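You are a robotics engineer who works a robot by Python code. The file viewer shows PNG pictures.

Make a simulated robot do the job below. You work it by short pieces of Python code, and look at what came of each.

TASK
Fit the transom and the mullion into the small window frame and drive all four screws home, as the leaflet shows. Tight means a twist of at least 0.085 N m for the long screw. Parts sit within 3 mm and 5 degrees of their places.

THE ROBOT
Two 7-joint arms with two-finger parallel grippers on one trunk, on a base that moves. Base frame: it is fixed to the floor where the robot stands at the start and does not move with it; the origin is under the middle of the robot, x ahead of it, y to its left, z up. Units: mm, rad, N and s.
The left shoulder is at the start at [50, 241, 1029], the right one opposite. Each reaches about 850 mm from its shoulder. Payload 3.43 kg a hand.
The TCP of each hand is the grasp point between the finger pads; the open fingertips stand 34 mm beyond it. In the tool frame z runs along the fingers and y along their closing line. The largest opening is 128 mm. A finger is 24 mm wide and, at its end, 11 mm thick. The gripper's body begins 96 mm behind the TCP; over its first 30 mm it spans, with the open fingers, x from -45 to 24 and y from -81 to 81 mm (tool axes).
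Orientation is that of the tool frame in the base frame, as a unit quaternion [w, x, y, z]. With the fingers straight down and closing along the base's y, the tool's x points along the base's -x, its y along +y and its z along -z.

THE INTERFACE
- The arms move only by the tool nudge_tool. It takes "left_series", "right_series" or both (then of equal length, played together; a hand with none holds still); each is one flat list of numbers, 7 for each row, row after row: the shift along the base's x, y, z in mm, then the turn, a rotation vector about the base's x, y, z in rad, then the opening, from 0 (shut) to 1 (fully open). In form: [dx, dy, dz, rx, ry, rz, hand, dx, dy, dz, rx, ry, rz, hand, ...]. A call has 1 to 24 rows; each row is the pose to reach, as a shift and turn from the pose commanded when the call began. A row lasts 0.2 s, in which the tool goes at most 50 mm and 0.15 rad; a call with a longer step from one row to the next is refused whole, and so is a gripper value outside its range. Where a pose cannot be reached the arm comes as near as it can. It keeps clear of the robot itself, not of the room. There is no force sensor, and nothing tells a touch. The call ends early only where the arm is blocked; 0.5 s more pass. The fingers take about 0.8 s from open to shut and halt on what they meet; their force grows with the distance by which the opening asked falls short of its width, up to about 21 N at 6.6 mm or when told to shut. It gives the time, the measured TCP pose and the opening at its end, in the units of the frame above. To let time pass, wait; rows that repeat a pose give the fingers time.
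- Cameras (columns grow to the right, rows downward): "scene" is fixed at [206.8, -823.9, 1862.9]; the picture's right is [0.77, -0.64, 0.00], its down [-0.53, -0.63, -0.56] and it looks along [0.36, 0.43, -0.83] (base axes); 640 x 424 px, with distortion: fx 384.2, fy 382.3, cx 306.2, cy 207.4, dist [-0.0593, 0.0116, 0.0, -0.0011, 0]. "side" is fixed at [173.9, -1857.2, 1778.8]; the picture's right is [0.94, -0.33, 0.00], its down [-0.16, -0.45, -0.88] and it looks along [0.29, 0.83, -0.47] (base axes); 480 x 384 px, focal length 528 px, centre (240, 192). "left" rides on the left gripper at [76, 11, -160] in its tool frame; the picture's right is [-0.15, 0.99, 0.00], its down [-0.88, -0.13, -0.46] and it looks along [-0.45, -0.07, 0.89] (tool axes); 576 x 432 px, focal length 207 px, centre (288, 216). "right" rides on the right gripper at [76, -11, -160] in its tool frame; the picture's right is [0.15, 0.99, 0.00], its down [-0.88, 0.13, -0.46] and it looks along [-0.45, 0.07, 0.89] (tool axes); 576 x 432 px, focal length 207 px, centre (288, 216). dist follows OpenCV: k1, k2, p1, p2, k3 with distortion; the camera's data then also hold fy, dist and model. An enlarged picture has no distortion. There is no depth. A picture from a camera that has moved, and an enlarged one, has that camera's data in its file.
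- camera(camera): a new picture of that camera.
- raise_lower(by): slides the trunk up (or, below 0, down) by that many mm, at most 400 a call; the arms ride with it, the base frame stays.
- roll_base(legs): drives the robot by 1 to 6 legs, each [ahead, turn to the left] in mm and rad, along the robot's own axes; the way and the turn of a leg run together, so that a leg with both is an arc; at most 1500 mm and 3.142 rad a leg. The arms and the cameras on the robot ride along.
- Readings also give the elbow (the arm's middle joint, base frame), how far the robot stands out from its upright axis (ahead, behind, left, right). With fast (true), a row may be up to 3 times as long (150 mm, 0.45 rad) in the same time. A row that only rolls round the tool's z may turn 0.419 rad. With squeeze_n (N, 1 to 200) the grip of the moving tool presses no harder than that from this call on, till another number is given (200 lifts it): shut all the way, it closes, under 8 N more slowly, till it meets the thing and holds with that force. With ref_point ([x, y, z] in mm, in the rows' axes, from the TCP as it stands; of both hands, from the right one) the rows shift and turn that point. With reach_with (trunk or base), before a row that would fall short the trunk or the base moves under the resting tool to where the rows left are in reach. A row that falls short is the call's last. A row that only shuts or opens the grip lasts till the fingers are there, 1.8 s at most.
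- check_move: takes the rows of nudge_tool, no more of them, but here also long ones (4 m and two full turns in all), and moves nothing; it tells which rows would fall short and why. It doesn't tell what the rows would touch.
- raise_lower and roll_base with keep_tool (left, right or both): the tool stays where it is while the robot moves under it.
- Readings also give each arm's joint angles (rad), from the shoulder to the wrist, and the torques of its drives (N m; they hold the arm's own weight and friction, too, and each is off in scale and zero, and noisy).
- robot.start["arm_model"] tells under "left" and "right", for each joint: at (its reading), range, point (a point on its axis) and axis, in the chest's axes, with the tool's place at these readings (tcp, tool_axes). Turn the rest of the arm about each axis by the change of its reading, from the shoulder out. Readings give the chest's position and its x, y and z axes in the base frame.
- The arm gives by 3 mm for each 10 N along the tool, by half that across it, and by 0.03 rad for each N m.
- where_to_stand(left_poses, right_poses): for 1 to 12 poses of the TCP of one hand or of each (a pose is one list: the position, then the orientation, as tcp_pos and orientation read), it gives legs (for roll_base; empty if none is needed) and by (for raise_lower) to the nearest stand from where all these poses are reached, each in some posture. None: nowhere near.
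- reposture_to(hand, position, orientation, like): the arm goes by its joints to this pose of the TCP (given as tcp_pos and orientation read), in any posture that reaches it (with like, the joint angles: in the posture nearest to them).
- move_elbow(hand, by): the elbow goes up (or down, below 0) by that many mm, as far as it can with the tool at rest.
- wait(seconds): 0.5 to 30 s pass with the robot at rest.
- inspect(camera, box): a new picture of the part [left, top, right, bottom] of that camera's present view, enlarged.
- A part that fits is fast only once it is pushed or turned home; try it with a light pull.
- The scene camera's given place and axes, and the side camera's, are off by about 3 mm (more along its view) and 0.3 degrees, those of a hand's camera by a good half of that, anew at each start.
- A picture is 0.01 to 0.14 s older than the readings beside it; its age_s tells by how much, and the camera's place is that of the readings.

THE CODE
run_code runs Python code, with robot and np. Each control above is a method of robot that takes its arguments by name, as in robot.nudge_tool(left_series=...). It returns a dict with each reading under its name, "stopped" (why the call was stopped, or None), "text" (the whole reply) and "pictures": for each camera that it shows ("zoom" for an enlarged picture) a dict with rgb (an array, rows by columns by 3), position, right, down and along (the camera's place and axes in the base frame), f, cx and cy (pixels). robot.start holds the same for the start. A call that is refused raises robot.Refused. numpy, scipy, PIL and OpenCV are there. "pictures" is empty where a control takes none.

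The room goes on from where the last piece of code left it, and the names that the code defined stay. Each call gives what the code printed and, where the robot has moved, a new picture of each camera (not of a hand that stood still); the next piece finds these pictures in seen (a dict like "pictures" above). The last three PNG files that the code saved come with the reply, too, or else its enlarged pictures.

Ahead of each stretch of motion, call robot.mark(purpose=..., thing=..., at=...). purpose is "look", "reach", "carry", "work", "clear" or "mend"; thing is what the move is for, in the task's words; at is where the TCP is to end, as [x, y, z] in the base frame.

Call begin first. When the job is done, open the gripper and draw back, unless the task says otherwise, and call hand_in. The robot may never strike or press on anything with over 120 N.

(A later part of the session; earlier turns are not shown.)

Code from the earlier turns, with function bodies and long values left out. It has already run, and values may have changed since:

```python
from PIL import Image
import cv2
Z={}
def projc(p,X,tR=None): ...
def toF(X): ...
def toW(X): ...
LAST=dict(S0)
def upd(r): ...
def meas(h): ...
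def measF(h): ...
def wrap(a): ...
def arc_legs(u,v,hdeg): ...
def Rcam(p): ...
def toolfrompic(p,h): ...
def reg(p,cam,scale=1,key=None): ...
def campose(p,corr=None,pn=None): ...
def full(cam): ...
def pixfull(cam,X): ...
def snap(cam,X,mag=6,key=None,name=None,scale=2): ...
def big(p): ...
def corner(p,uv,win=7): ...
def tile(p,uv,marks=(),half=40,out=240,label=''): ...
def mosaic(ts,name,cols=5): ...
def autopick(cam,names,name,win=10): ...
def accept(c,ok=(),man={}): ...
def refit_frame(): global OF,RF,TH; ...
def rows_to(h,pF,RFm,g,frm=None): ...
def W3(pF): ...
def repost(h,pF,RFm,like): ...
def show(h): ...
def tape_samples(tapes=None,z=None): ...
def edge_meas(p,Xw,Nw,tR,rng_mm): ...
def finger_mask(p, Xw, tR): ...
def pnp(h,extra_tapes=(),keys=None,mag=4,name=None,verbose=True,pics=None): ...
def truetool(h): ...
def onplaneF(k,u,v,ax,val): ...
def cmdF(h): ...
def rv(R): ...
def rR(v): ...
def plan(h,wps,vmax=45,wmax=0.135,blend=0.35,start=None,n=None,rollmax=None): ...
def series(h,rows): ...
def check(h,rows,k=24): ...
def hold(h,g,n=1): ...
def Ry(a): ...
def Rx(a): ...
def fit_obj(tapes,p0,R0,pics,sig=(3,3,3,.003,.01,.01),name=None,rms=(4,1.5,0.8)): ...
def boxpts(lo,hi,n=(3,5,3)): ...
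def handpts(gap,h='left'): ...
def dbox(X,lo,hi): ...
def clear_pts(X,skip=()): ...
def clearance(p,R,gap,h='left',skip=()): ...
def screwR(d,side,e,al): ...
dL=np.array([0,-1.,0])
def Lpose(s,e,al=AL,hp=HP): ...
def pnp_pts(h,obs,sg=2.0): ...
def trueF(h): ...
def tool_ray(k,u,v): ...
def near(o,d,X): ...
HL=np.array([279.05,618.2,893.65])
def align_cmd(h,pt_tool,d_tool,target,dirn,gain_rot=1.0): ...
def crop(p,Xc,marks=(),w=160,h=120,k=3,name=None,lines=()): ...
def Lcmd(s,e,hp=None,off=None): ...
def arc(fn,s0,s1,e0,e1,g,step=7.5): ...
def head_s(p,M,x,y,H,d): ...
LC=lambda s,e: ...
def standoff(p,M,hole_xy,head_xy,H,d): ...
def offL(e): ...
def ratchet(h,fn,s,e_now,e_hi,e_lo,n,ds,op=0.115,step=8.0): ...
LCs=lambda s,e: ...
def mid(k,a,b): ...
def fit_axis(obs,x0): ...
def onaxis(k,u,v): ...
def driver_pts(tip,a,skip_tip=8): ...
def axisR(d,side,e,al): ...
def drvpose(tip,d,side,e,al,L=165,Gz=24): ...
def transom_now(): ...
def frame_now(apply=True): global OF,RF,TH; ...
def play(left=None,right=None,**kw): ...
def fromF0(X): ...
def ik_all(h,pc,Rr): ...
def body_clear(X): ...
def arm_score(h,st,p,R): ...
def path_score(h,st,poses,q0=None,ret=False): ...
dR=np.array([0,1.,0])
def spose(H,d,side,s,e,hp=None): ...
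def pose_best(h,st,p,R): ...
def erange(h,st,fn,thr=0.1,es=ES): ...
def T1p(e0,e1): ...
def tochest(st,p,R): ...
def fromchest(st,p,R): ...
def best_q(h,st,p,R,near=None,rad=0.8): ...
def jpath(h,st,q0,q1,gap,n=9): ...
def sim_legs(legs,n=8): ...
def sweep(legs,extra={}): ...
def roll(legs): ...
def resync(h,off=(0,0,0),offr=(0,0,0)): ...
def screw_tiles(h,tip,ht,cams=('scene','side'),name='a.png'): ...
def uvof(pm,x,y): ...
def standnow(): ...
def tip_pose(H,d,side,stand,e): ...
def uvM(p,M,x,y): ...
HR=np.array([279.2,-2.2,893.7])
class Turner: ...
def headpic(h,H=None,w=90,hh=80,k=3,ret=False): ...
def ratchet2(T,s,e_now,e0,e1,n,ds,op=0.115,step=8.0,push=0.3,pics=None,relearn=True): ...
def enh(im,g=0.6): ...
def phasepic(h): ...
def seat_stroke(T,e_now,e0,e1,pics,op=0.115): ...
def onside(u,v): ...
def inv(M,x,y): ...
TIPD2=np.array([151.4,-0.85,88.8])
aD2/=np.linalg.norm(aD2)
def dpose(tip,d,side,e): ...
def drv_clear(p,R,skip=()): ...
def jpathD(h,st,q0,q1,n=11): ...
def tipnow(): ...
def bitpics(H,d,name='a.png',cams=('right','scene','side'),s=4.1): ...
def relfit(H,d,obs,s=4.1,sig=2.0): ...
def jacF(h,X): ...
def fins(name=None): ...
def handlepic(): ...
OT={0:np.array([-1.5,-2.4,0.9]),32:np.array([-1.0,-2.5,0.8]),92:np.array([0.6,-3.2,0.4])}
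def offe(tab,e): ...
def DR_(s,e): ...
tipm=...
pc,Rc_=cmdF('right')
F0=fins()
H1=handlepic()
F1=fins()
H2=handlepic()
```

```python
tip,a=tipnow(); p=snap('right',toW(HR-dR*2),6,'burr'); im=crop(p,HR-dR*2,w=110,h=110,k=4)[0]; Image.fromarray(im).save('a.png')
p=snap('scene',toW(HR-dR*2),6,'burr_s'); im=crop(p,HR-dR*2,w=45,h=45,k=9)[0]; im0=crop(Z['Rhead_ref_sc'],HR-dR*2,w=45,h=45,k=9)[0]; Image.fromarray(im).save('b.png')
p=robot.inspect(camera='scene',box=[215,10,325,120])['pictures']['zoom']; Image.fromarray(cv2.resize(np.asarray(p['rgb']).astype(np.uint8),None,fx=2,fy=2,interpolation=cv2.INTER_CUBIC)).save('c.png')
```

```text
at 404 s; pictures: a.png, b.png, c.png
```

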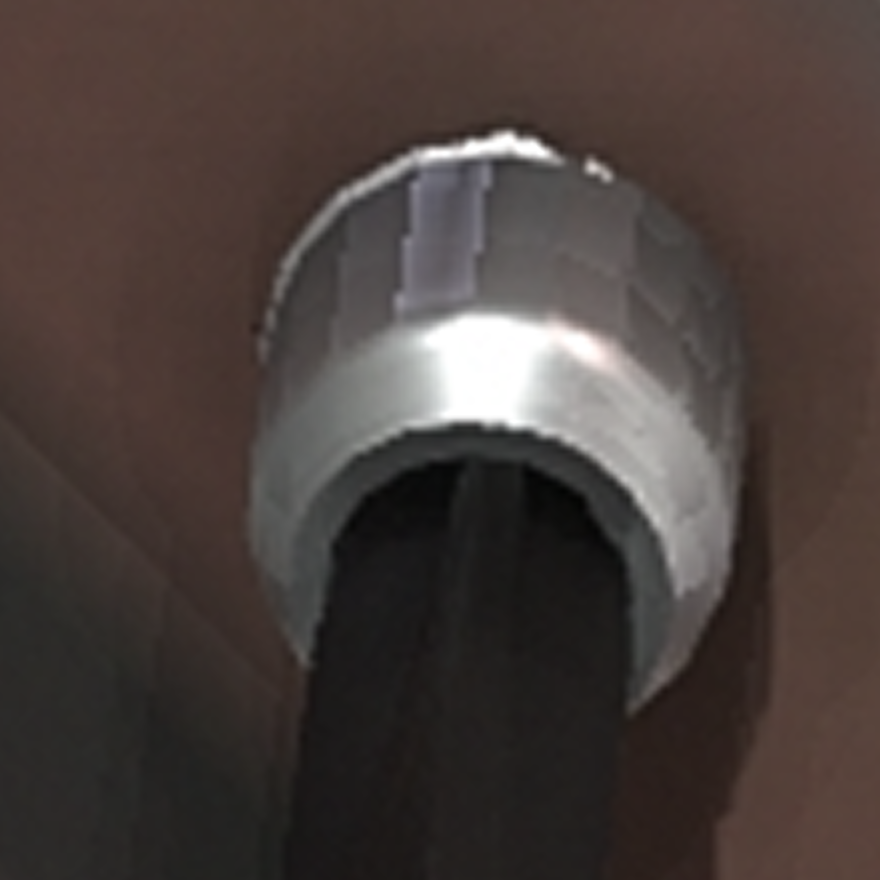

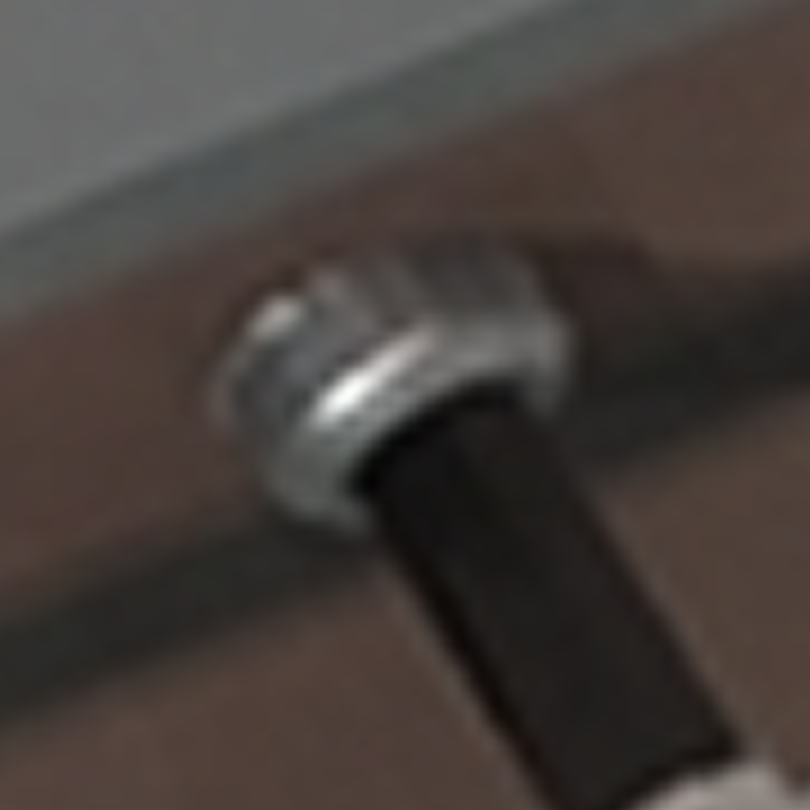

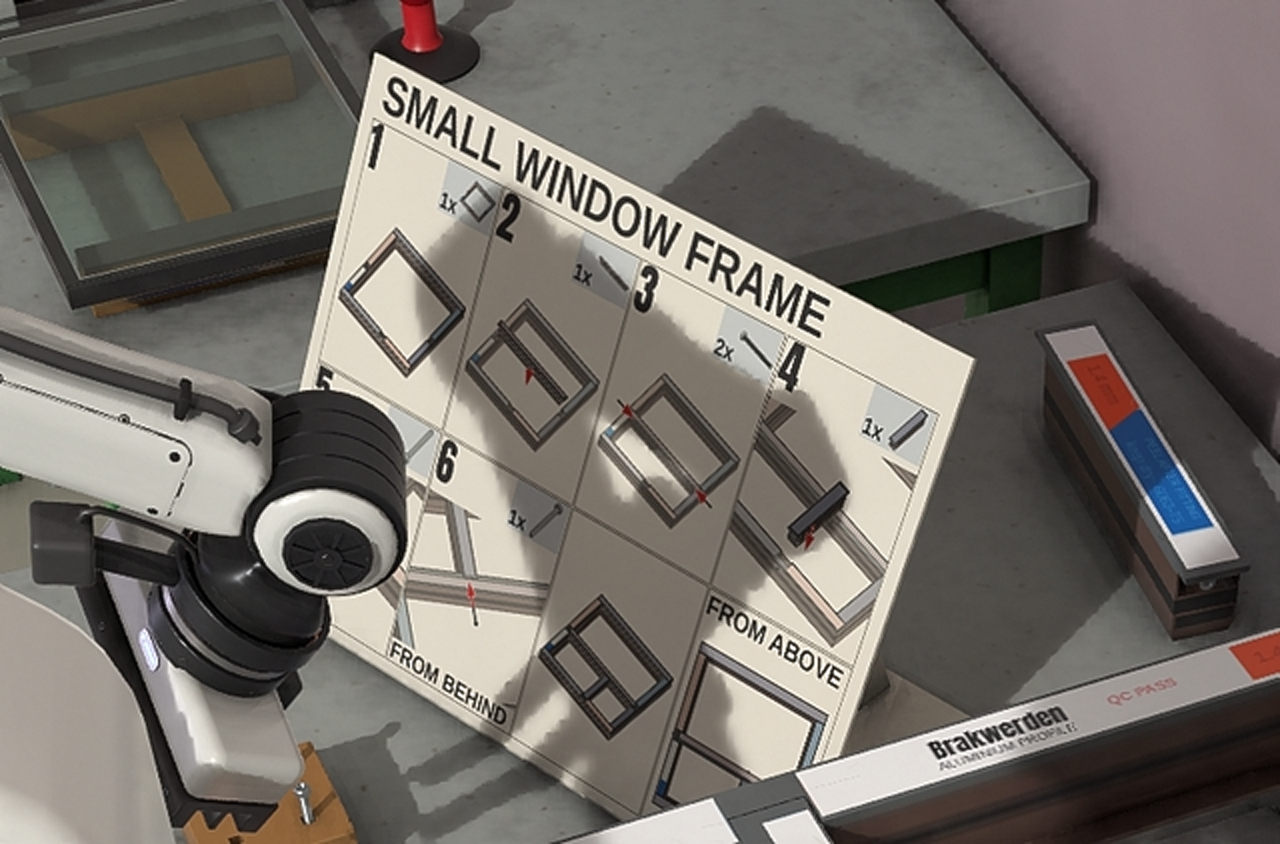

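```python
def tq(h,n=4):
    T=[]
    for i in range(n):
        r=upd(robot.wait(seconds=0.5)); T.append(r[h+'_joint torques'])
    T=np.array(T); print(T); return T.mean(0)
TL=tq('right',4); show('right')
J=jacF('right',HR-dR*2); A=np.c_[J[:,:3],J[:,3:]@dR]; print(A.round(3))
```

```text
[[ 9.74  3.41  5.37  4.88  1.71 -1.75  0.04]
 [ 9.39  3.81  5.43  5.27  1.62 -1.84  0.11]
 [ 9.34  3.88  5.51  5.22  1.63 -1.87  0.14]
 [ 9.53  3.94  5.39  5.31  1.65 -1.84  0.14]]
right t=405.6 pos [ 267.5 -174.7  910.7] gap 32.6 q [ 0.35  1.07 -0.28  1.96 -1.91  1.09 -1.2 ] elbow [-129. -395. 1008.] | meas-cmd [ 1.3 -4.3  0.2] [-0.008 -0.005  0.   ] tq [9.53, 3.94, 5.39, 5.31, 1.65, -1.84, 0.14] chest [184.7, -282.3, 1147.7]
[[ 0.254  0.005  0.488 -1.   ]
 [ 0.047 -0.407 -0.105 -0.019]
 [ 0.276 -0.173  0.446 -0.872]
 [-0.29   0.359  0.181 -0.465]
 [-0.159  0.198  0.151  0.471]
 [-0.179 -0.086 -0.258  0.861]
 [ 0.119 -0.     0.092  0.386]]
at 406 s; pictures: scene, side
```

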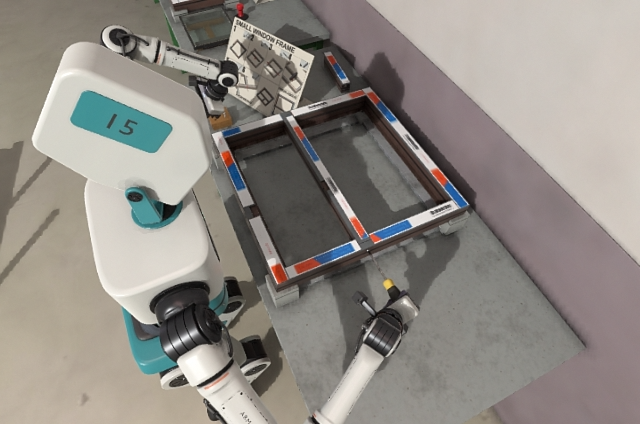

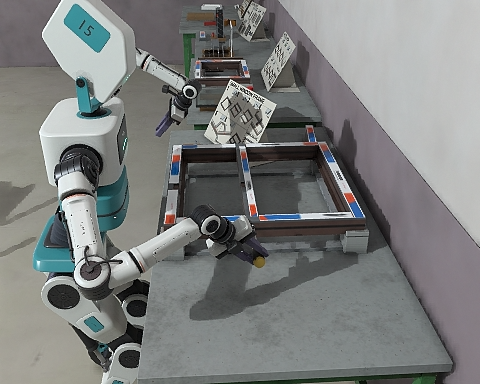

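```python
def tq(h,n=4):
    T=np.array([upd(robot.wait(seconds=0.5))[h+'_joint torques'] for i in range(n)]); print(T.mean(0).round(2),T.std(0).round(2)); return T.mean(0)
def twist(dt):
    J=jacF('right',tipnow()[0]); A=np.c_[J[:,:3],J[:,3:]@tipnow()[1]]; sg=np.array([.6,.6,.4,.4,.05,.05,.03]); x=np.linalg.lstsq(A/sg[:,None],dt/sg,rcond=None)[0]
    print('F',x[:3].round(2),'T',x[3].round(3),'res',(A@x-dt).round(2)); return x
r=play(right=[(*DR_(-3.2,50),0.0),(*DR_(-3.2,47.5),0.0),(*DR_(-3.2,47),0.0),(*DR_(-3.2,48.5),0.0),(*DR_(-3.2,49.5),0.0)]); show('right')
TU=tq('right',4); twist(TL-TU); F2=fins(); mosaic([F1,F2],'b.png',2)
```

```text
right t=406.9 pos [ 265.  -174.6  910.2] gap 32.6 q [ 0.29  1.08 -0.25  1.99 -1.94  1.02 -1.2 ] elbow [-141. -396. 1012.] | meas-cmd [-0.4 -4.2  0.4] [-0.008 -0.003 -0.002] tq [8.55, 3.78, 5.51, 5.16, 1.51, -1.97, 0.13] chest [184.7, -282.3, 1147.7]
[ 9.06  4.21  5.48  5.6   1.59 -1.95  0.11] [0.11 0.11 0.08 0.05 0.01 0.02 0.01]
F [-0.43 -0.36  0.17] T 0.08 res [-0.55  0.55  0.    0.42 -0.01 -0.    0.  ]
at 409 s; pictures: scene, right, side, b.png
```

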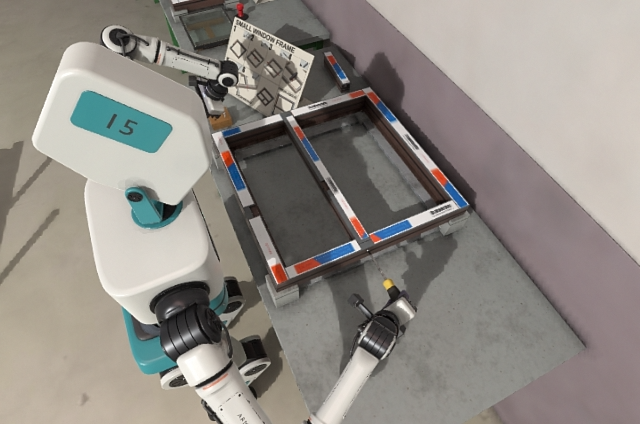

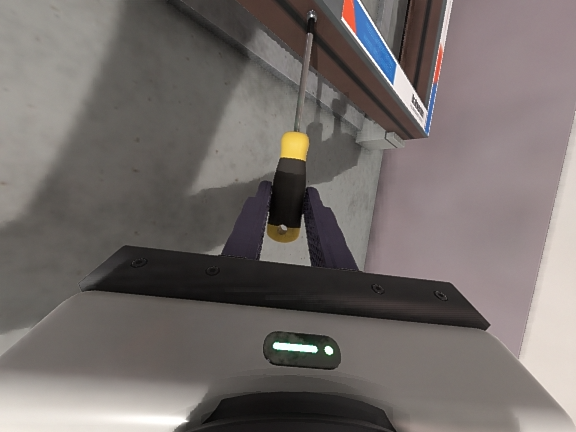

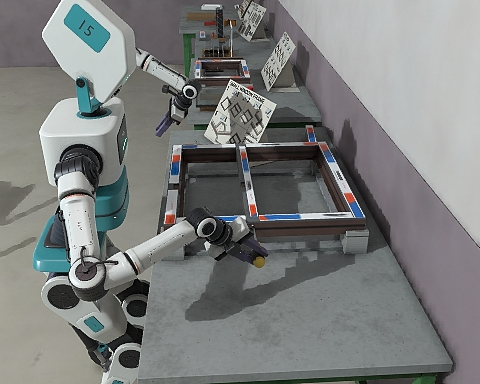

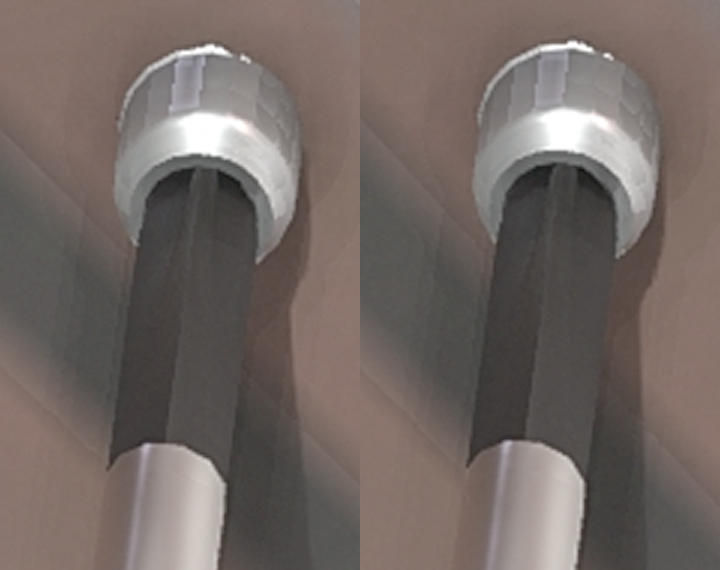

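```python
print([(k,Z[k]['cam']) for k in Z])
```

```text
left'), ('z69', 'left'), ('z70', 'left'), ('z71', 'left'), ('z72', 'left'), ('z73', 'left'), ('z74', 'left'), ('z75', 'left'), ('z76', 'left'), ('z77', 'left'), ('z78', 'left'), ('z79', 'left'), ('lh', 'left'), ('z80', 'left'), ('z81', 'left'), ('z82', 'left'), ('z83', 'left'), ('z84', 'left'), ('z85', 'left'), ('z86', 'left'), ('z87', 'left'), ('la2', 'left'), ('z88', 'left'), ('z89', 'left'), ('z90', 'left'), ('z91', 'left'), ('z92', 'left'), ('z93', 'left'), ('z94', 'left'), ('z95', 'left'), ('z96', 'left'), ('z97', 'left'), ('z98', 'left'), ('z99', 'left'), ('z100', 'left'), ('z101', 'left'), ('z102', 'left'), ('z103', 'left'), ('z104', 'left'), ('z105', 'left'), ('z106', 'left'), ('z107', 'left'), ('z108', 'left'), ('z109', 'left'), ('z110', 'left'), ('z111', 'left'), ('z112', 'left'), ('z113', 'left'), ('z114', 'left'), ('z115', 'left'), ('z116', 'left'), ('z117', 'left'), ('z118', 'left'), ('z119', 'left'), ('z120', 'left'), ('z121', 'left'), ('z122', 'left'), ('z123', 'left'), ('z124', 'left'), ('z125', 'left'), ('z126', 'left'), ('z127', 'left'), ('z128', 'left'), ('z129', 'left'), ('z130', 'left'), ('z131', 'left'), ('z132', 'left'), ('lb', 'left'), ('z133', 'left'), ('z134', 'left'), ('z135', 'left'), ('z136', 'left'), ('z137', 'left'), ('z138', 'left'), ('z139', 'left'), ('z140', 'right'), ('ra', 'right'), ('rb', 'right'), ('z141', 'side'), ('z142', 'left'), ('z143', 'left'), ('z144', 'left'), ('z145', 'left'), ('z146', 'left'), ('z147', 'left'), ('z148', 'left'), ('z149', 'left'), ('z150', 'left'), ('z151', 'left'), ('z152', 'left'), ('z153', 'left'), ('z154', 'scene'), ('z155', 'scene'), ('z156', 'scene'), ('z157', 'scene'), ('z158', 'scene'), ('z159', 'scene'), ('z160', 'scene'), ('z161', 'side'),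 ('z162', 'side'), ('z163', 'side'), ('z164', 'left'), ('z165', 'left'), ('z166', 'left'), ('z167', 'left'), ('z168', 'left'), ('z169', 'left'), ('z170', 'left'), ('z171', 'left'), ('z172', 'left'), ('z173', 'left'), ('z174', 'left'), ('z175', 'left'), ('z176', 'left'), ('z177', 'left'), ('z178', 'left'), ('z179', 'left'), ('z180', 'left'), ('z181', 'left'), ('z182', 'left'), ('z183', 'left'), ('z184', 'left'), ('z185', 'scene'), ('z186', 'scene'), ('z187', 'scene'), ('z188', 'scene'), ('z189', 'scene'), ('z190', 'scene'), ('z191', 'scene'), ('z192', 'side'), ('z193', 'side'), ('z194', 'side'), ('z195', 'left'), ('z196', 'left'), ('z197', 'left'), ('z198', 'left'), ('z199', 'left'), ('z200', 'left'), ('z201', 'left'), ('z202', 'left'), ('z203', 'left'), ('z204', 'left'), ('z205', 'left'), ('z206', 'left'), ('z207', 'left'), ('z208', 'left'), ('z209', 'left'), ('z210', 'left'), ('z211', 'right'), ('z212', 'right'), ('z213', 'right'), ('z214', 'left'), ('z215', 'left'), ('z216', 'left'), ('z217', 'right'), ('dd', 'side'), ('z218', 'left'), ('z219', 'left'), ('z220', 'right'), ('rtip0', 'right'), ('z221', 'scene'), ('z222', 'scene'), ('z223', 'scene'), ('z224', 'scene'), ('z225', 'scene'), ('z226', 'scene'), ('z227', 'scene'), ('z228', 'side'), ('z229', 'side'), ('z230', 'side'), ('z231', 'left'), ('z232', 'left'), ('z233', 'left'), ('z234', 'left'), ('z235', 'left'), ('z236', 'left'), ('z237', 'left'), ('z238', 'left'), ('z239', 'left'), ('z240', 'left'), ('z241', 'scene'), ('z242', 'scene'), ('z243', 'side'), ('z244', 'side'), ('z245', 'left'), ('z246', 'left'), ('z247', 'left'), ('z248', 'left'), ('z249', 'left'), ('z250', 'left'), ('z251', 'left'), ('z252', 'left'), ('z253', 'left'), ('z254', 'left'), ('z255', 'scene'), ('z256', 'scene'), ('z257', 'side'), ('z258', 'side'),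 ('z259', 'left'), ('z260', 'left'), ('z261', 'left'), ('z262', 'left'), ('z263', 'left'), ('z264', 'left'), ('z265', 'left'), ('z266', 'left'), ('z267', 'scene'), ('z268', 'left'), ('z269', 'left'), ('z270', 'left'), ('z271', 'left'), ('z272', 'left'), ('z273', 'left'), ('z274', 'left'), ('z275', 'left'), ('z276', 'left'), ('z277', 'left'), ('z278', 'left'), ('z279', 'left'), ('z280', 'left'), ('z281', 'left'), ('z282', 'left'), ('z283', 'left'), ('z284', 'left'), ('z285', 'left'), ('z286', 'left'), ('z287', 'left'), ('z288', 'left'), ('z289', 'left'), ('z290', 'left'), ('z291', 'left'), ('z292', 'left'), ('z293', 'left'), ('z294', 'left'), ('z295', 'left'), ('z296', 'left'), ('z297', 'left'), ('z298', 'left'), ('z299', 'left'), ('z300', 'left'), ('z301', 'left'), ('z302', 'left'), ('z303', 'left'), ('z304', 'left'), ('z305', 'left'), ('z306', 'left'), ('z307', 'left'), ('z308', 'left'), ('z309', 'left'), ('z310', 'left'), ('z311', 'left'), ('z312', 'left'), ('z313', 'left'), ('z314', 'left'), ('z315', 'left'), ('z316', 'left'), ('z317', 'left'), ('z318', 'left'), ('z319', 'left'), ('z320', 'left'), ('z321', 'left'), ('z322', 'left'), ('z323', 'left'), ('z324', 'left'), ('z325', 'left'), ('z326', 'left'), ('z327', 'left'), ('z328', 'left'), ('z329', 'left'), ('z330', 'left'), ('z331', 'left'), ('z332', 'left'), ('z333', 'left'), ('z334', 'left'), ('z335', 'left'), ('z336', 'left'), ('z337', 'left'), ('z338', 'left'), ('z339', 'left'), ('z340', 'left'), ('z341', 'left'), ('z342', 'left'), ('z343', 'left'), ('z344', 'left'), ('z345', 'left'), ('z346', 'left'), ('z347', 'left'), ('z348', 'left'), ('z349', 'left'), ('z350', 'left'), ('z351', 'left'), ('z352', 'left'), ('z353', 'left'), ('z354', 'left'), ('z355', 'left'), ('z356', 'left'), ('z357', 'left'), ('z358', 'left'),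 ('z359', 'left'), ('z360', 'left'), ('z361', 'left'), ('z362', 'left'), ('z363', 'left'), ('z364', 'left'), ('z365', 'left'), ('z366', 'left'), ('z367', 'left'), ('z368', 'left'), ('z369', 'left'), ('z370', 'left'), ('z371', 'left'), ('z372', 'left'), ('z373', 'left'), ('z374', 'left'), ('z375', 'left'), ('z376', 'left'), ('z377', 'left'), ('z378', 'left'), ('z379', 'left'), ('z380', 'left'), ('z381', 'left'), ('z382', 'left'), ('z383', 'left'), ('z384', 'left'), ('z385', 'left'), ('z386', 'left'), ('z387', 'left'), ('z388', 'left'), ('z389', 'left'), ('z390', 'left'), ('z391', 'left'), ('z392', 'left'), ('z393', 'left'), ('z394', 'left'), ('z395', 'left'), ('z396', 'left'), ('z397', 'left'), ('z398', 'left'), ('z399', 'left'), ('z400', 'left'), ('z401', 'left'), ('z402', 'left'), ('z403', 'left'), ('z404', 'left'), ('z405', 'left'), ('z406', 'left'), ('z407', 'left'), ('z408', 'left'), ('z409', 'left'), ('z410', 'left'), ('z411', 'left'), ('z412', 'left'), ('z413', 'left'), ('z414', 'left'), ('z415', 'left'), ('z416', 'left'), ('z417', 'left'), ('z418', 'left'), ('z419', 'scene'), ('z420', 'side'), ('sm', 'scene'), ('dm', 'side'), ('sn', 'scene'), ('z421', 'left'), ('z422', 'left'), ('z423', 'left'), ('z424', 'left'), ('z425', 'left'), ('z426', 'left'), ('z427', 'left'), ('Rhead_ref_l', 'left'), ('Rhead_ref_side', 'side'), ('Rhead_ref_sc', 'scene'), ('z428', 'right'), ('z429', 'right'), ('z430', 'right'), ('z431', 'right'), ('z432', 'right'), ('z433', 'right'), ('z434', 'right'), ('rtip1', 'right'), ('stip1', 'scene'), ('rroot1', 'right'), ('sroot1', 'scene'), ('Rhead_ref_r', 'right'), ('z435', 'right'), ('z436', 'right'), ('z437', 'right'), ('z438', 'right'), ('z439', 'right'), ('z440', 'right'), ('z441', 'right'), ('z442', 'right'), ('z443', 'right'), ('z444', 'right'),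 ('z445', 'right'), ('bp_right', 'right'), ('bp_scene', 'scene'), ('bp_side', 'side'), ('z446', 'right'), ('z447', 'right'), ('z448', 'right'), ('z449', 'right'), ('z450', 'right'), ('z451', 'right'), ('z452', 'right'), ('z453', 'right'), ('z454', 'right'), ('z455', 'right'), ('z456', 'right'), ('z457', 'right'), ('z458', 'right'), ('z459', 'right'), ('z460', 'right'), ('z461', 'right'), ('z462', 'right'), ('z463', 'right'), ('z464', 'right'), ('z465', 'right'), ('z466', 'right'), ('z467', 'right'), ('z468', 'right'), ('z469', 'right'), ('z470', 'right'), ('z471', 'right'), ('z472', 'right'), ('z473', 'right'), ('z474', 'right'), ('z475', 'right'), ('z476', 'right'), ('z477', 'right'), ('z478', 'right'), ('z479', 'right'), ('z480', 'right'), ('z481', 'right'), ('burr', 'right'), ('burr_s', 'scene'), ('z482', 'right'), ('z483', 'right')]
at 409 s; pictures: none, as the robot has not moved
```

```python
ims=[]; ks=[]
for i in range(330,428):
    k='z%d'%i
    if k not in Z or Z[k]['cam']!='left' or Z[k]['f']<1100: continue
    q=projc(Z[k],toW(HR-dR*3))
    if abs(q[0]-576)<200 and abs(q[1]-432)<250:
        im=enh(crop(Z[k],HR-dR*3.5,w=80,h=110,k=1.8)[0]); cv2.putText(im,k,(5,20),0,0.6,(255,255,0),2); ims.append(im); ks.append(k)
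print(ks)
mosaic(ims[-20:-10],'a.png',5); mosaic(ims[-10:],'b.png',5)
```

```text
['z386', 'z388', 'z395', 'z397', 'z404', 'z411', 'z418']
Traceback (most recent call last):
  File "code128", line 10, in <module>
    mosaic(ims[-20:-10],'a.png',5); mosaic(ims[-10:],'b.png',5)
    ~~~~~~^^^^^^^^^^^^^^^^^^^^^^^^
  File "code22", line 62, in mosaic
    Image.fromarray(np.vstack([np.hstack(ts[i:i+cols]) for i in range(0,len(ts),cols)])).save(name)
                    ~~~~~~~~~^^^^^^^^^^^^^^^^^^^^^^^^^^^^^^^^^^^^^^^^^^^^^^^^^^^^^^^^^^
ValueError: need at least one array to concatenate
at 409 s; pictures: none, as the robot has not moved
```

```python
ims=[]; ks=[]
for i in range(230,428):
    k='z%d'%i
    if k not in Z or Z[k]['cam']!='left' or Z[k]['f']<1100: continue
    for H,d in ((HR,dR),(HL,dL)):
        q=projc(Z[k],toW(H-d*6))
        if abs(q[0]-576)<120 and abs(q[1]-432)<200 and np.linalg.norm(toF(Z[k]['position'])-H)<300:
            im=enh(crop(Z[k],H-d*4.5,w=70,h=100,k=2)[0]); cv2.putText(im,k,(5,20),0,0.6,(255,255,0),2); ims.append(im); ks.append(k)
print(ks)
mosaic(ims[-10:],'b.png',5)
if len(ims)>10: mosaic(ims[-20:-10],'a.png',5)
```

```text
['z253', 'z284', 'z291', 'z298', 'z305', 'z307', 'z314', 'z316', 'z323', 'z325', 'z386', 'z388', 'z395', 'z397', 'z404', 'z411', 'z418']
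at 409 s; pictures: b.png, a.png
```

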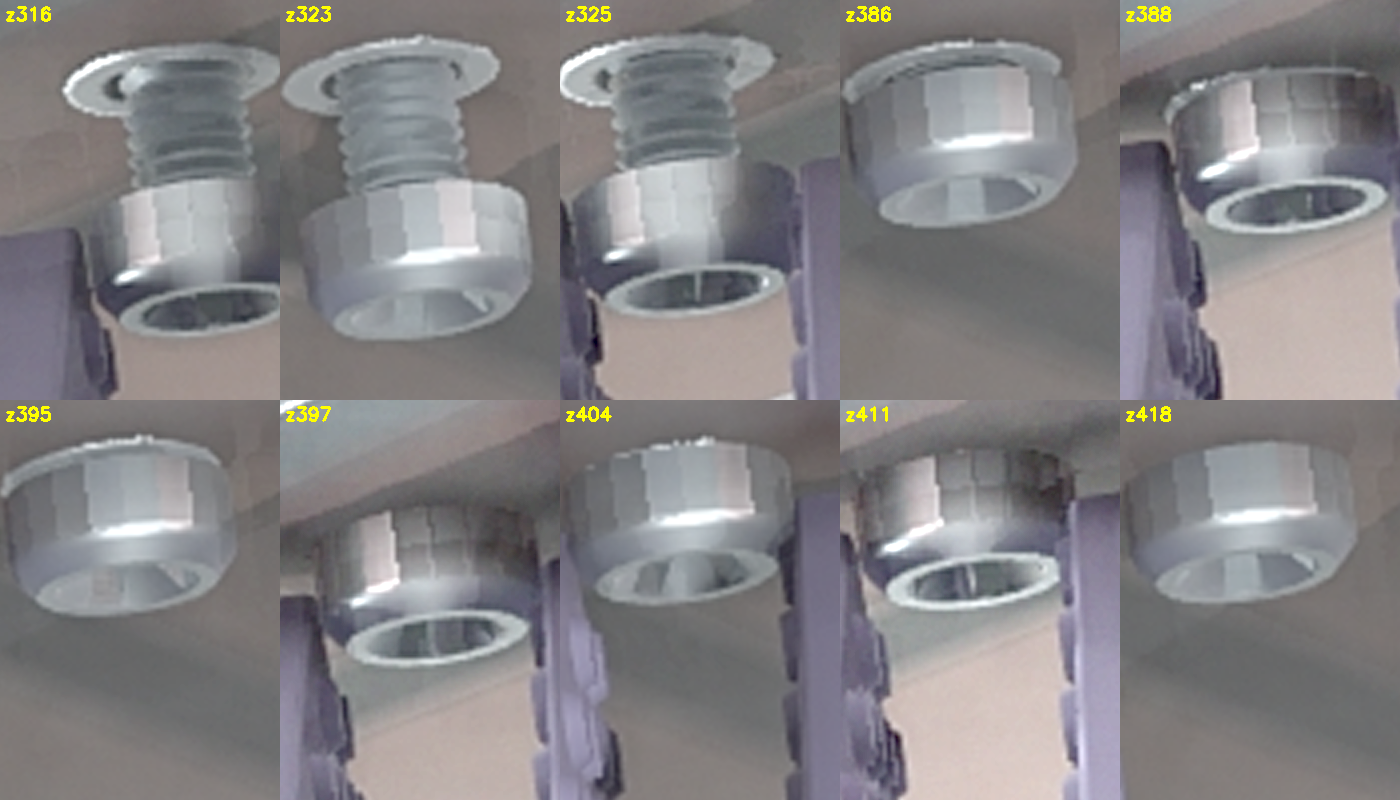

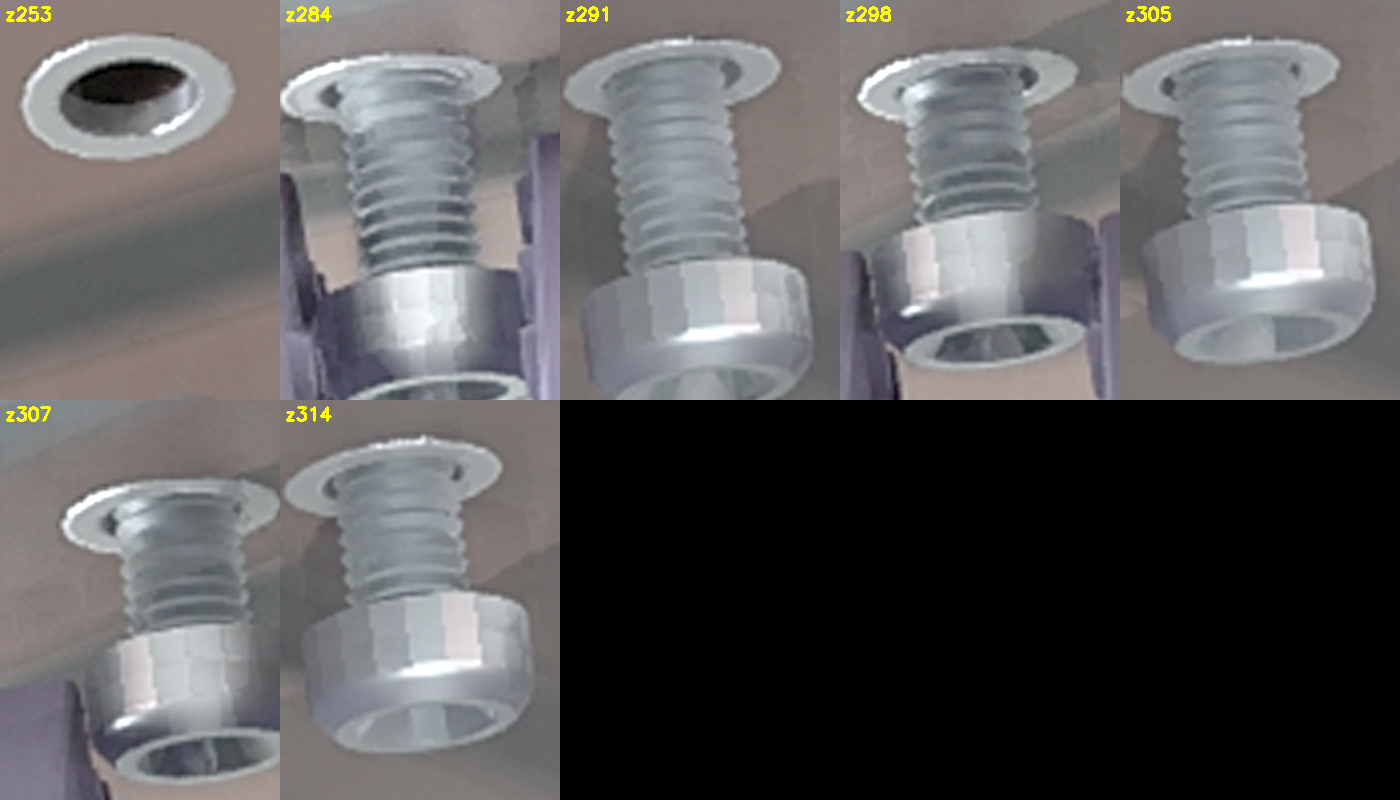

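```python
def common(p,box=(262,205,306,250),k=14):
    # resample an enlarged picture into the plain hand camera's pixels
    f=full(p['cam']); im=np.asarray(p['rgb']).astype(np.float32)
    tt,RR=p['tool']; Rp=RR.T@Rcam(p); Rf=f['tool'][1].T@Rcam(f)
    xs=np.arange(box[0],box[2],1/k); ys=np.arange(box[1],box[3],1/k); X,Y=np.meshgrid(xs,ys)
    d=np.stack([(X-f['cx'])/f['f'],(Y-f['cy'])/f['f'],np.ones_like(X)],-1)@Rf.T@Rp
    return cv2.remap(im,(p['cx']+p['f']*d[...,0]/d[...,2]).astype(np.float32),(p['cy']+p['f']*d[...,1]/d[...,2]).astype(np.float32),cv2.INTER_CUBIC).clip(0,255).astype(np.uint8)
handlepic(); ims=[]
for k,p in Z.items():
    if p['cam']=='right' and p['f']>1100 and 'tool' in p:
        tt,RR=p['tool']; q=projc(p,tt+RR@(np.array([0,0,24.])-aD2*28),(p['position'],Rcam(p)))
        if abs(q[0]-576)<250 and abs(q[1]-432)<200:
            im=enh(common(p,k=8)); cv2.putText(im,k,(5,20),0,0.6,(255,0,0),2); ims.append(im); print(k)
            g=cv2.GaussianBlur(im[...,0].astype(np.float32)-im[...,2],(0,0),1)
mosaic(ims,'a.png',3)
transom_now()
```

```text
z462
z466
z475
z481
z484
obj [279.14 308.92 909.5 ] [-0.    -0.     0.001] sd [0.04 0.34 0.01] [0. 0. 0.] [('scene', 86, 0.18), ('scene', 129, 0.2)]
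at 409 s; pictures: a.png, b.png
```

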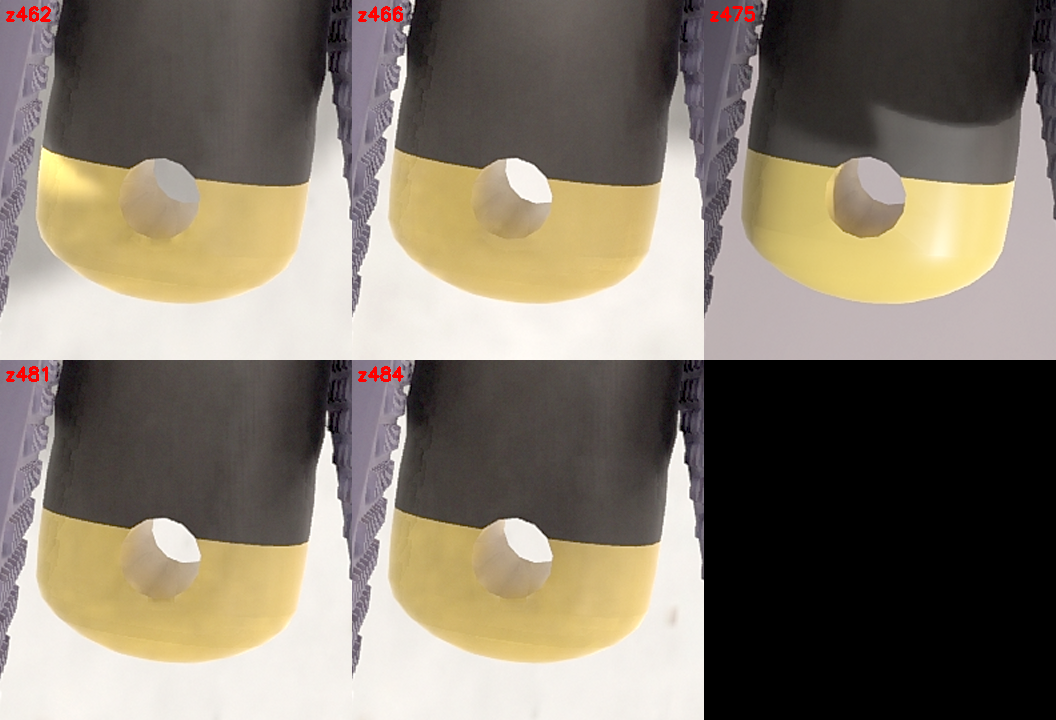

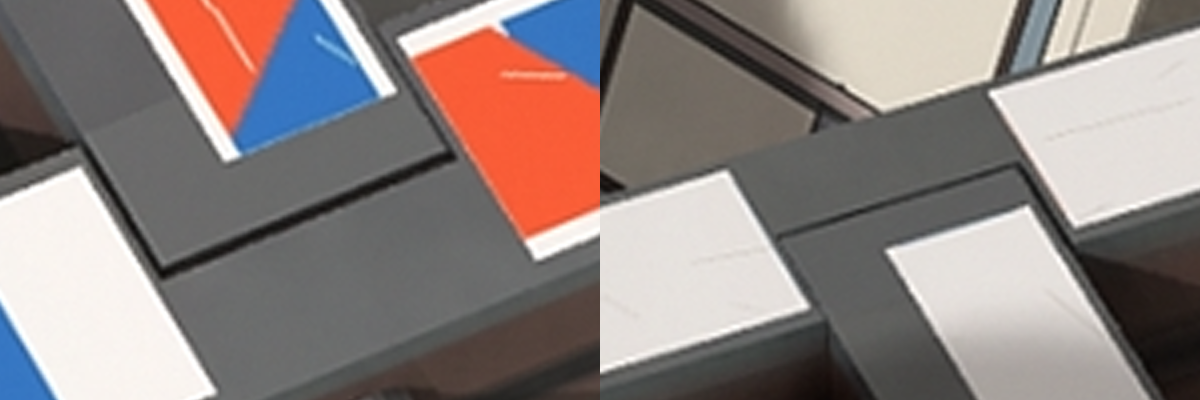

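```python
frame_now(); print(transom_now())
ps=[snap('scene',toW([279,30,910]),6,'sa2'),snap('scene',toW([279,590,910]),6,'sb2')]
old=[k for k in Z if Z[k]['cam']=='scene' and Z[k]['f']>2000 and 100<projc(Z[k],toW([279,20,910]))[0]<1180 and 100<projc(Z[k],toW([279,20,910]))[1]<750]
print(old)
ims=[]
for k in old[-12:]:
    im=crop(Z[k],[279,18,905],w=110,h=90,k=2)[0]; cv2.putText(im,k,(5,20),0,0.6,(255,255,0),2); ims.append(enh(im,0.8))
mosaic(ims,'a.png',3)
```

```text
obj [320.04 308.31   0.  ] [0. 0. 0.] sd [0.03 0.03 0.01] [0. 0. 0.] [('scene', 215, 0.19), ('scene', 300, 0.41), ('scene', 194, 0.23), ('scene', 241, 0.25), ('scene', 295, 0.47), ('scene', 249, 0.16), ('scene', 166, 0.26), ('side', 117, 0.31), ('side', 172, 0.12), ('side', 236, 0.18)]
obj [279.1  308.62 909.5 ] [-0.    -0.     0.001] sd [0.04 0.34 0.01] [0. 0. 0.] [('scene', 86, 0.18), ('scene', 129, 0.2)]
(array([279.095, 308.624, 909.5  ]), array([[ 1.   , -0.001, -0.   ],
       [ 0.001,  1.   ,  0.   ],
       [ 0.   , -0.   ,  1.   ]]))
['s2', 'sa', 'z63', 'z154', 'z185', 'z221', 'z241', 'z242', 'z255', 'z267', 'z419', 'Rhead_ref_sc', 'sroot1', 'bp_scene', 'burr_s', 'z485', 'sa2']
at 409 s; pictures: b.png, a.png
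```

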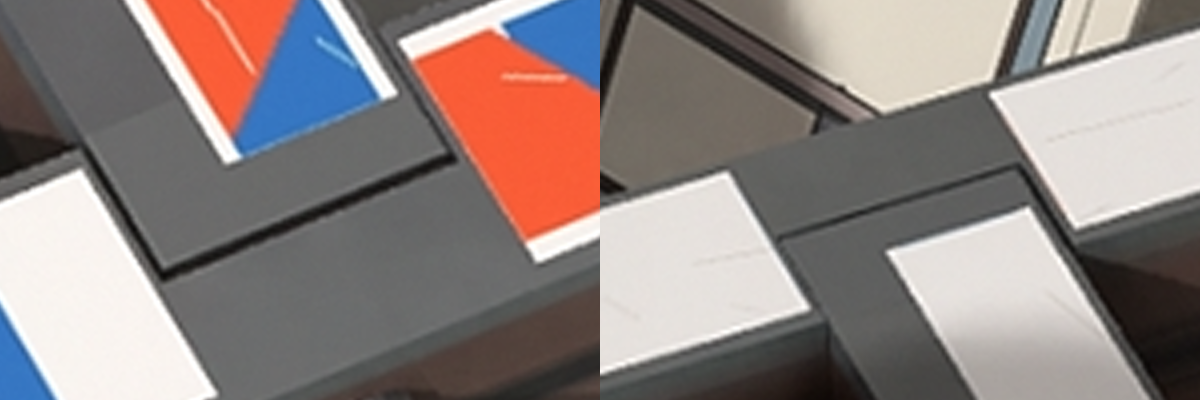

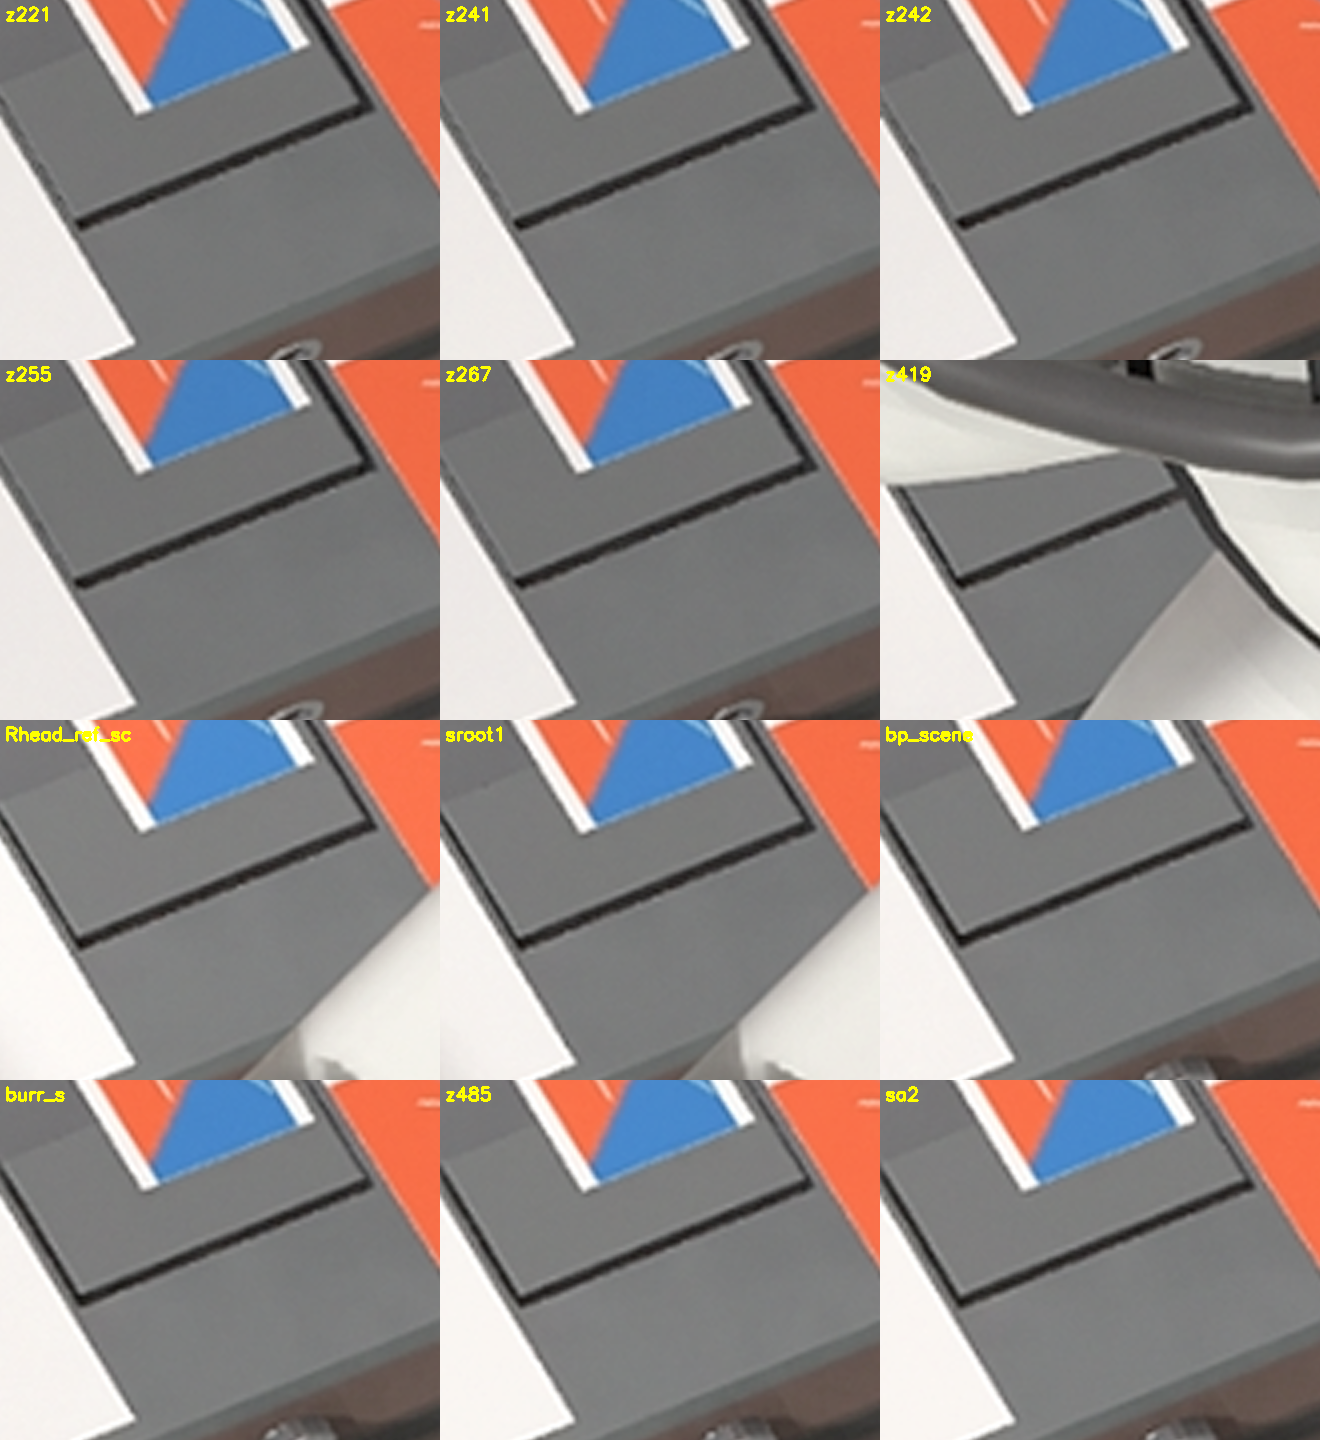

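```python
def plane_img(p,u0,u1,v0,v1,z=909.6,k=8):
    U,V=np.meshgrid(np.arange(u0,u1,1/k),np.arange(v0,v1,1/k)); q=projc(p,toW(np.stack([U,V,np.full_like(U,z)],-1).reshape(-1,3))).reshape(*U.shape,2).astype(np.float32)
    return cv2.remap(big(p),q[...,0],q[...,1],cv2.INTER_CUBIC)
def edge_v(p,u0,u1,v0,v1,ch=None):
    im=plane_img(p,u0,u1,v0,v1).astype(np.float32); im=im.mean(2) if ch is None else im[...,ch]; pr=im.mean(1); g=np.abs(np.gradient(pr)); g=np.clip(g-0.3*g.max(),0,None); return v0+(g*np.arange(len(g))).sum()/g.sum()/8
def gapw(p):
    im=plane_img(p,266,286,13,24).astype(np.float32).mean(2).mean(1); b=np.median(np.r_[im[:12],im[-12:]]); d=np.clip(1-im/b,0,1); return (d.sum()/8).round(2),(13+(d*np.arange(len(d))).sum()/d.sum()/8).round(2)
for k in ['z221','z267','z419','Rhead_ref_sc','sroot1','bp_scene','burr_s','z485','sa2']:
    p=Z[k]; print(k,'transom tape end',round(edge_v(p,272,288,27,38,2),2),'frame tape edges',round(edge_v(p,235,252,-3,8),2),round(edge_v(p,235,252,29,37),2),'gap',gapw(p))
Image.fromarray(plane_img(Z['sa2'],230,320,-10,50)).save('a.png')
```

```text
z221 transom tape end 28.01 frame tape edges 0.59 34.71 gap (np.float32(1.23), np.float64(17.61))
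z267 transom tape end 28.05 frame tape edges 0.69 34.77 gap (np.float32(1.24), np.float64(17.65))
z419 transom tape end 28.93 frame tape edges 0.7 34.78 gap (np.float32(1.24), np.float64(17.64))
Rhead_ref_sc transom tape end 28.06 frame tape edges 0.7 34.81 gap (np.float32(1.25), np.float64(17.67))
sroot1 transom tape end 28.0 frame tape edges 0.59 34.72 gap (np.float32(1.27), np.float64(17.58))
bp_scene transom tape end 28.26 frame tape edges 1.01 35.11 gap (np.float32(1.18), np.float64(17.92))
burr_s transom tape end 28.26 frame tape edges 1.01 35.11 gap (np.float32(1.17), np.float64(17.94))
z485 transom tape end 28.15 frame tape edges 0.86 35.01 gap (np.float32(1.18), np.float64(17.82))
sa2 transom tape end 28.13 frame tape edges 0.82 34.97 gap (np.float32(1.18), np.float64(17.79))
at 409 s; pictures: a.png
```

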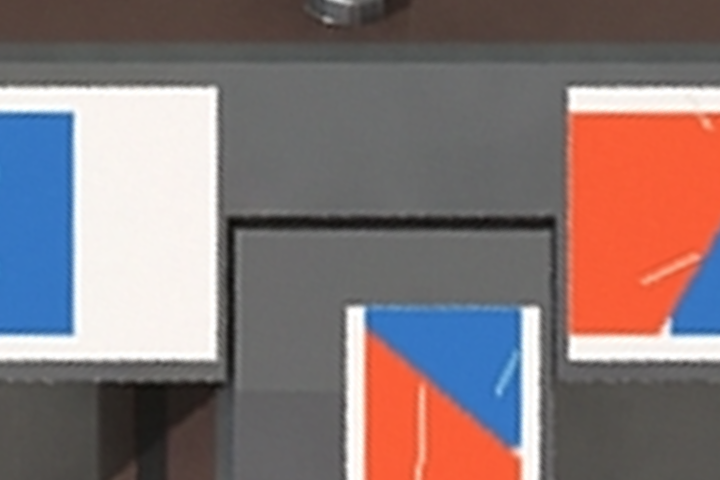

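```python
def hpic():
    t,R=trueF('right'); X=t+R@(np.array([0,0,24.])-aD2*28); p=snap('right',toW(X),6); return enh(common(p,k=10))
Ha=hpic(); Fa=fins()
r=play(right=[(*DR_(-3.2,49.5),0.0)]*2,squeeze_n=7); show('right'); twist(np.array(LAST['right_joint torques'])-TU)
Hb=hpic(); Fb=fins(); mosaic([Ha,Hb],'a.png',2); mosaic([Fa,Fb],'b.png',2)
```

```text
right t=409.9 pos [ 265.2 -174.8  910.3] gap 33.2 q [ 0.3   1.08 -0.26  1.99 -1.94  1.02 -1.2 ] elbow [-137. -394. 1011.] | meas-cmd [-0.2 -4.4  0.5] [-0.011  0.001 -0.007] tq [9.2, 3.99, 5.43, 5.74, 1.61, -1.84, 0.09] chest [184.8, -282.2, 1147.7]
F [-0.29 -0.15 -0.05] T 0.038 res [-0.28  0.27 -0.06 -0.13  0.   -0.01 -0.  ]
at 410 s; pictures: scene, side, a.png, b.png
```

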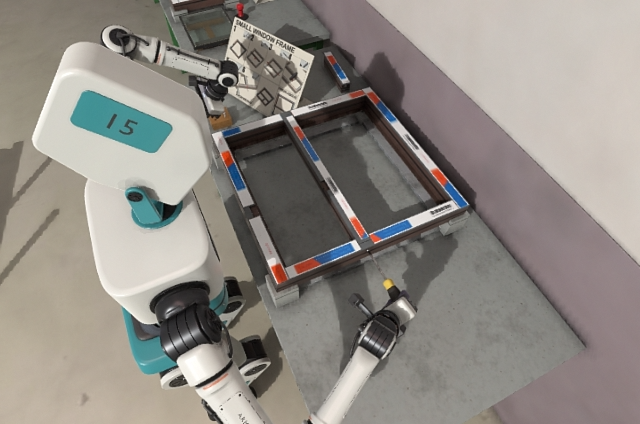

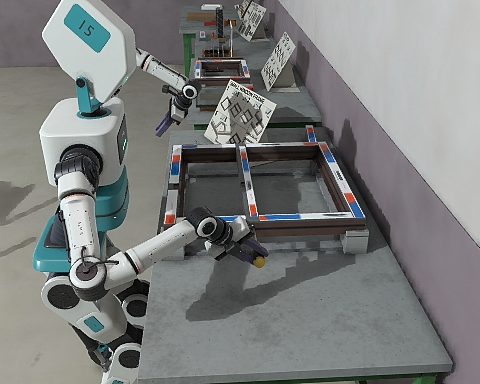

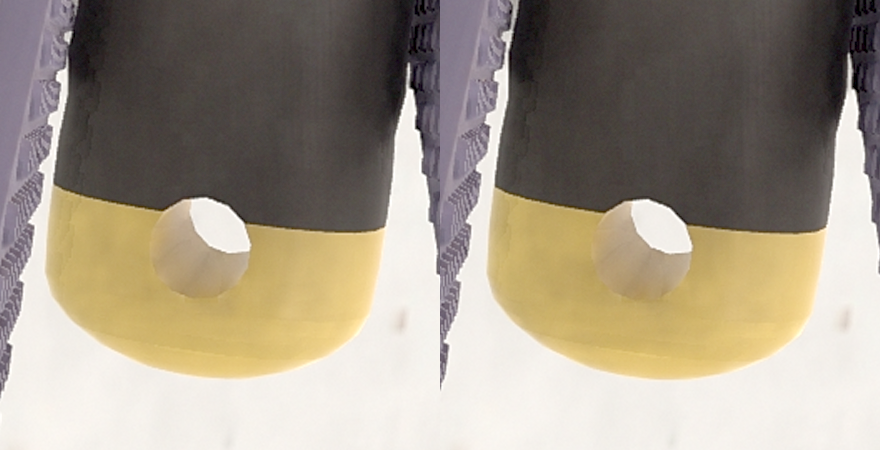

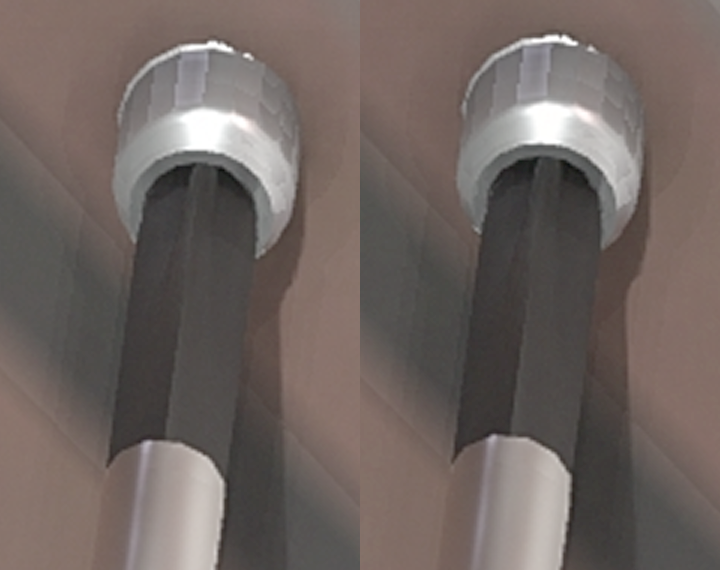

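```python
r=play(right=arc(DR_,-3.2,-3.2,49.5,63.5,0.0,3)); show('right')
Hc=hpic(); Fc=fins(); mosaic([Hb,Hc],'a.png',2); mosaic([Fb,Fc],'b.png',2)
```

```text
right t=411.4 pos [ 270.4 -173.8  913.5] gap 33.2 q [ 0.58  0.99 -0.39  1.83 -1.84  1.34 -1.17] elbow [ -89. -379. 1009.] | meas-cmd [ 0.9 -3.5  0.7] [-0.012 -0.006 -0.006] tq [11.06, 1.67, 5.43, 4.8, 2.21, -1.65, 0.05] chest [184.8, -282.3, 1147.7]
at 411 s; pictures: scene, right, side, a.png, b.png
```

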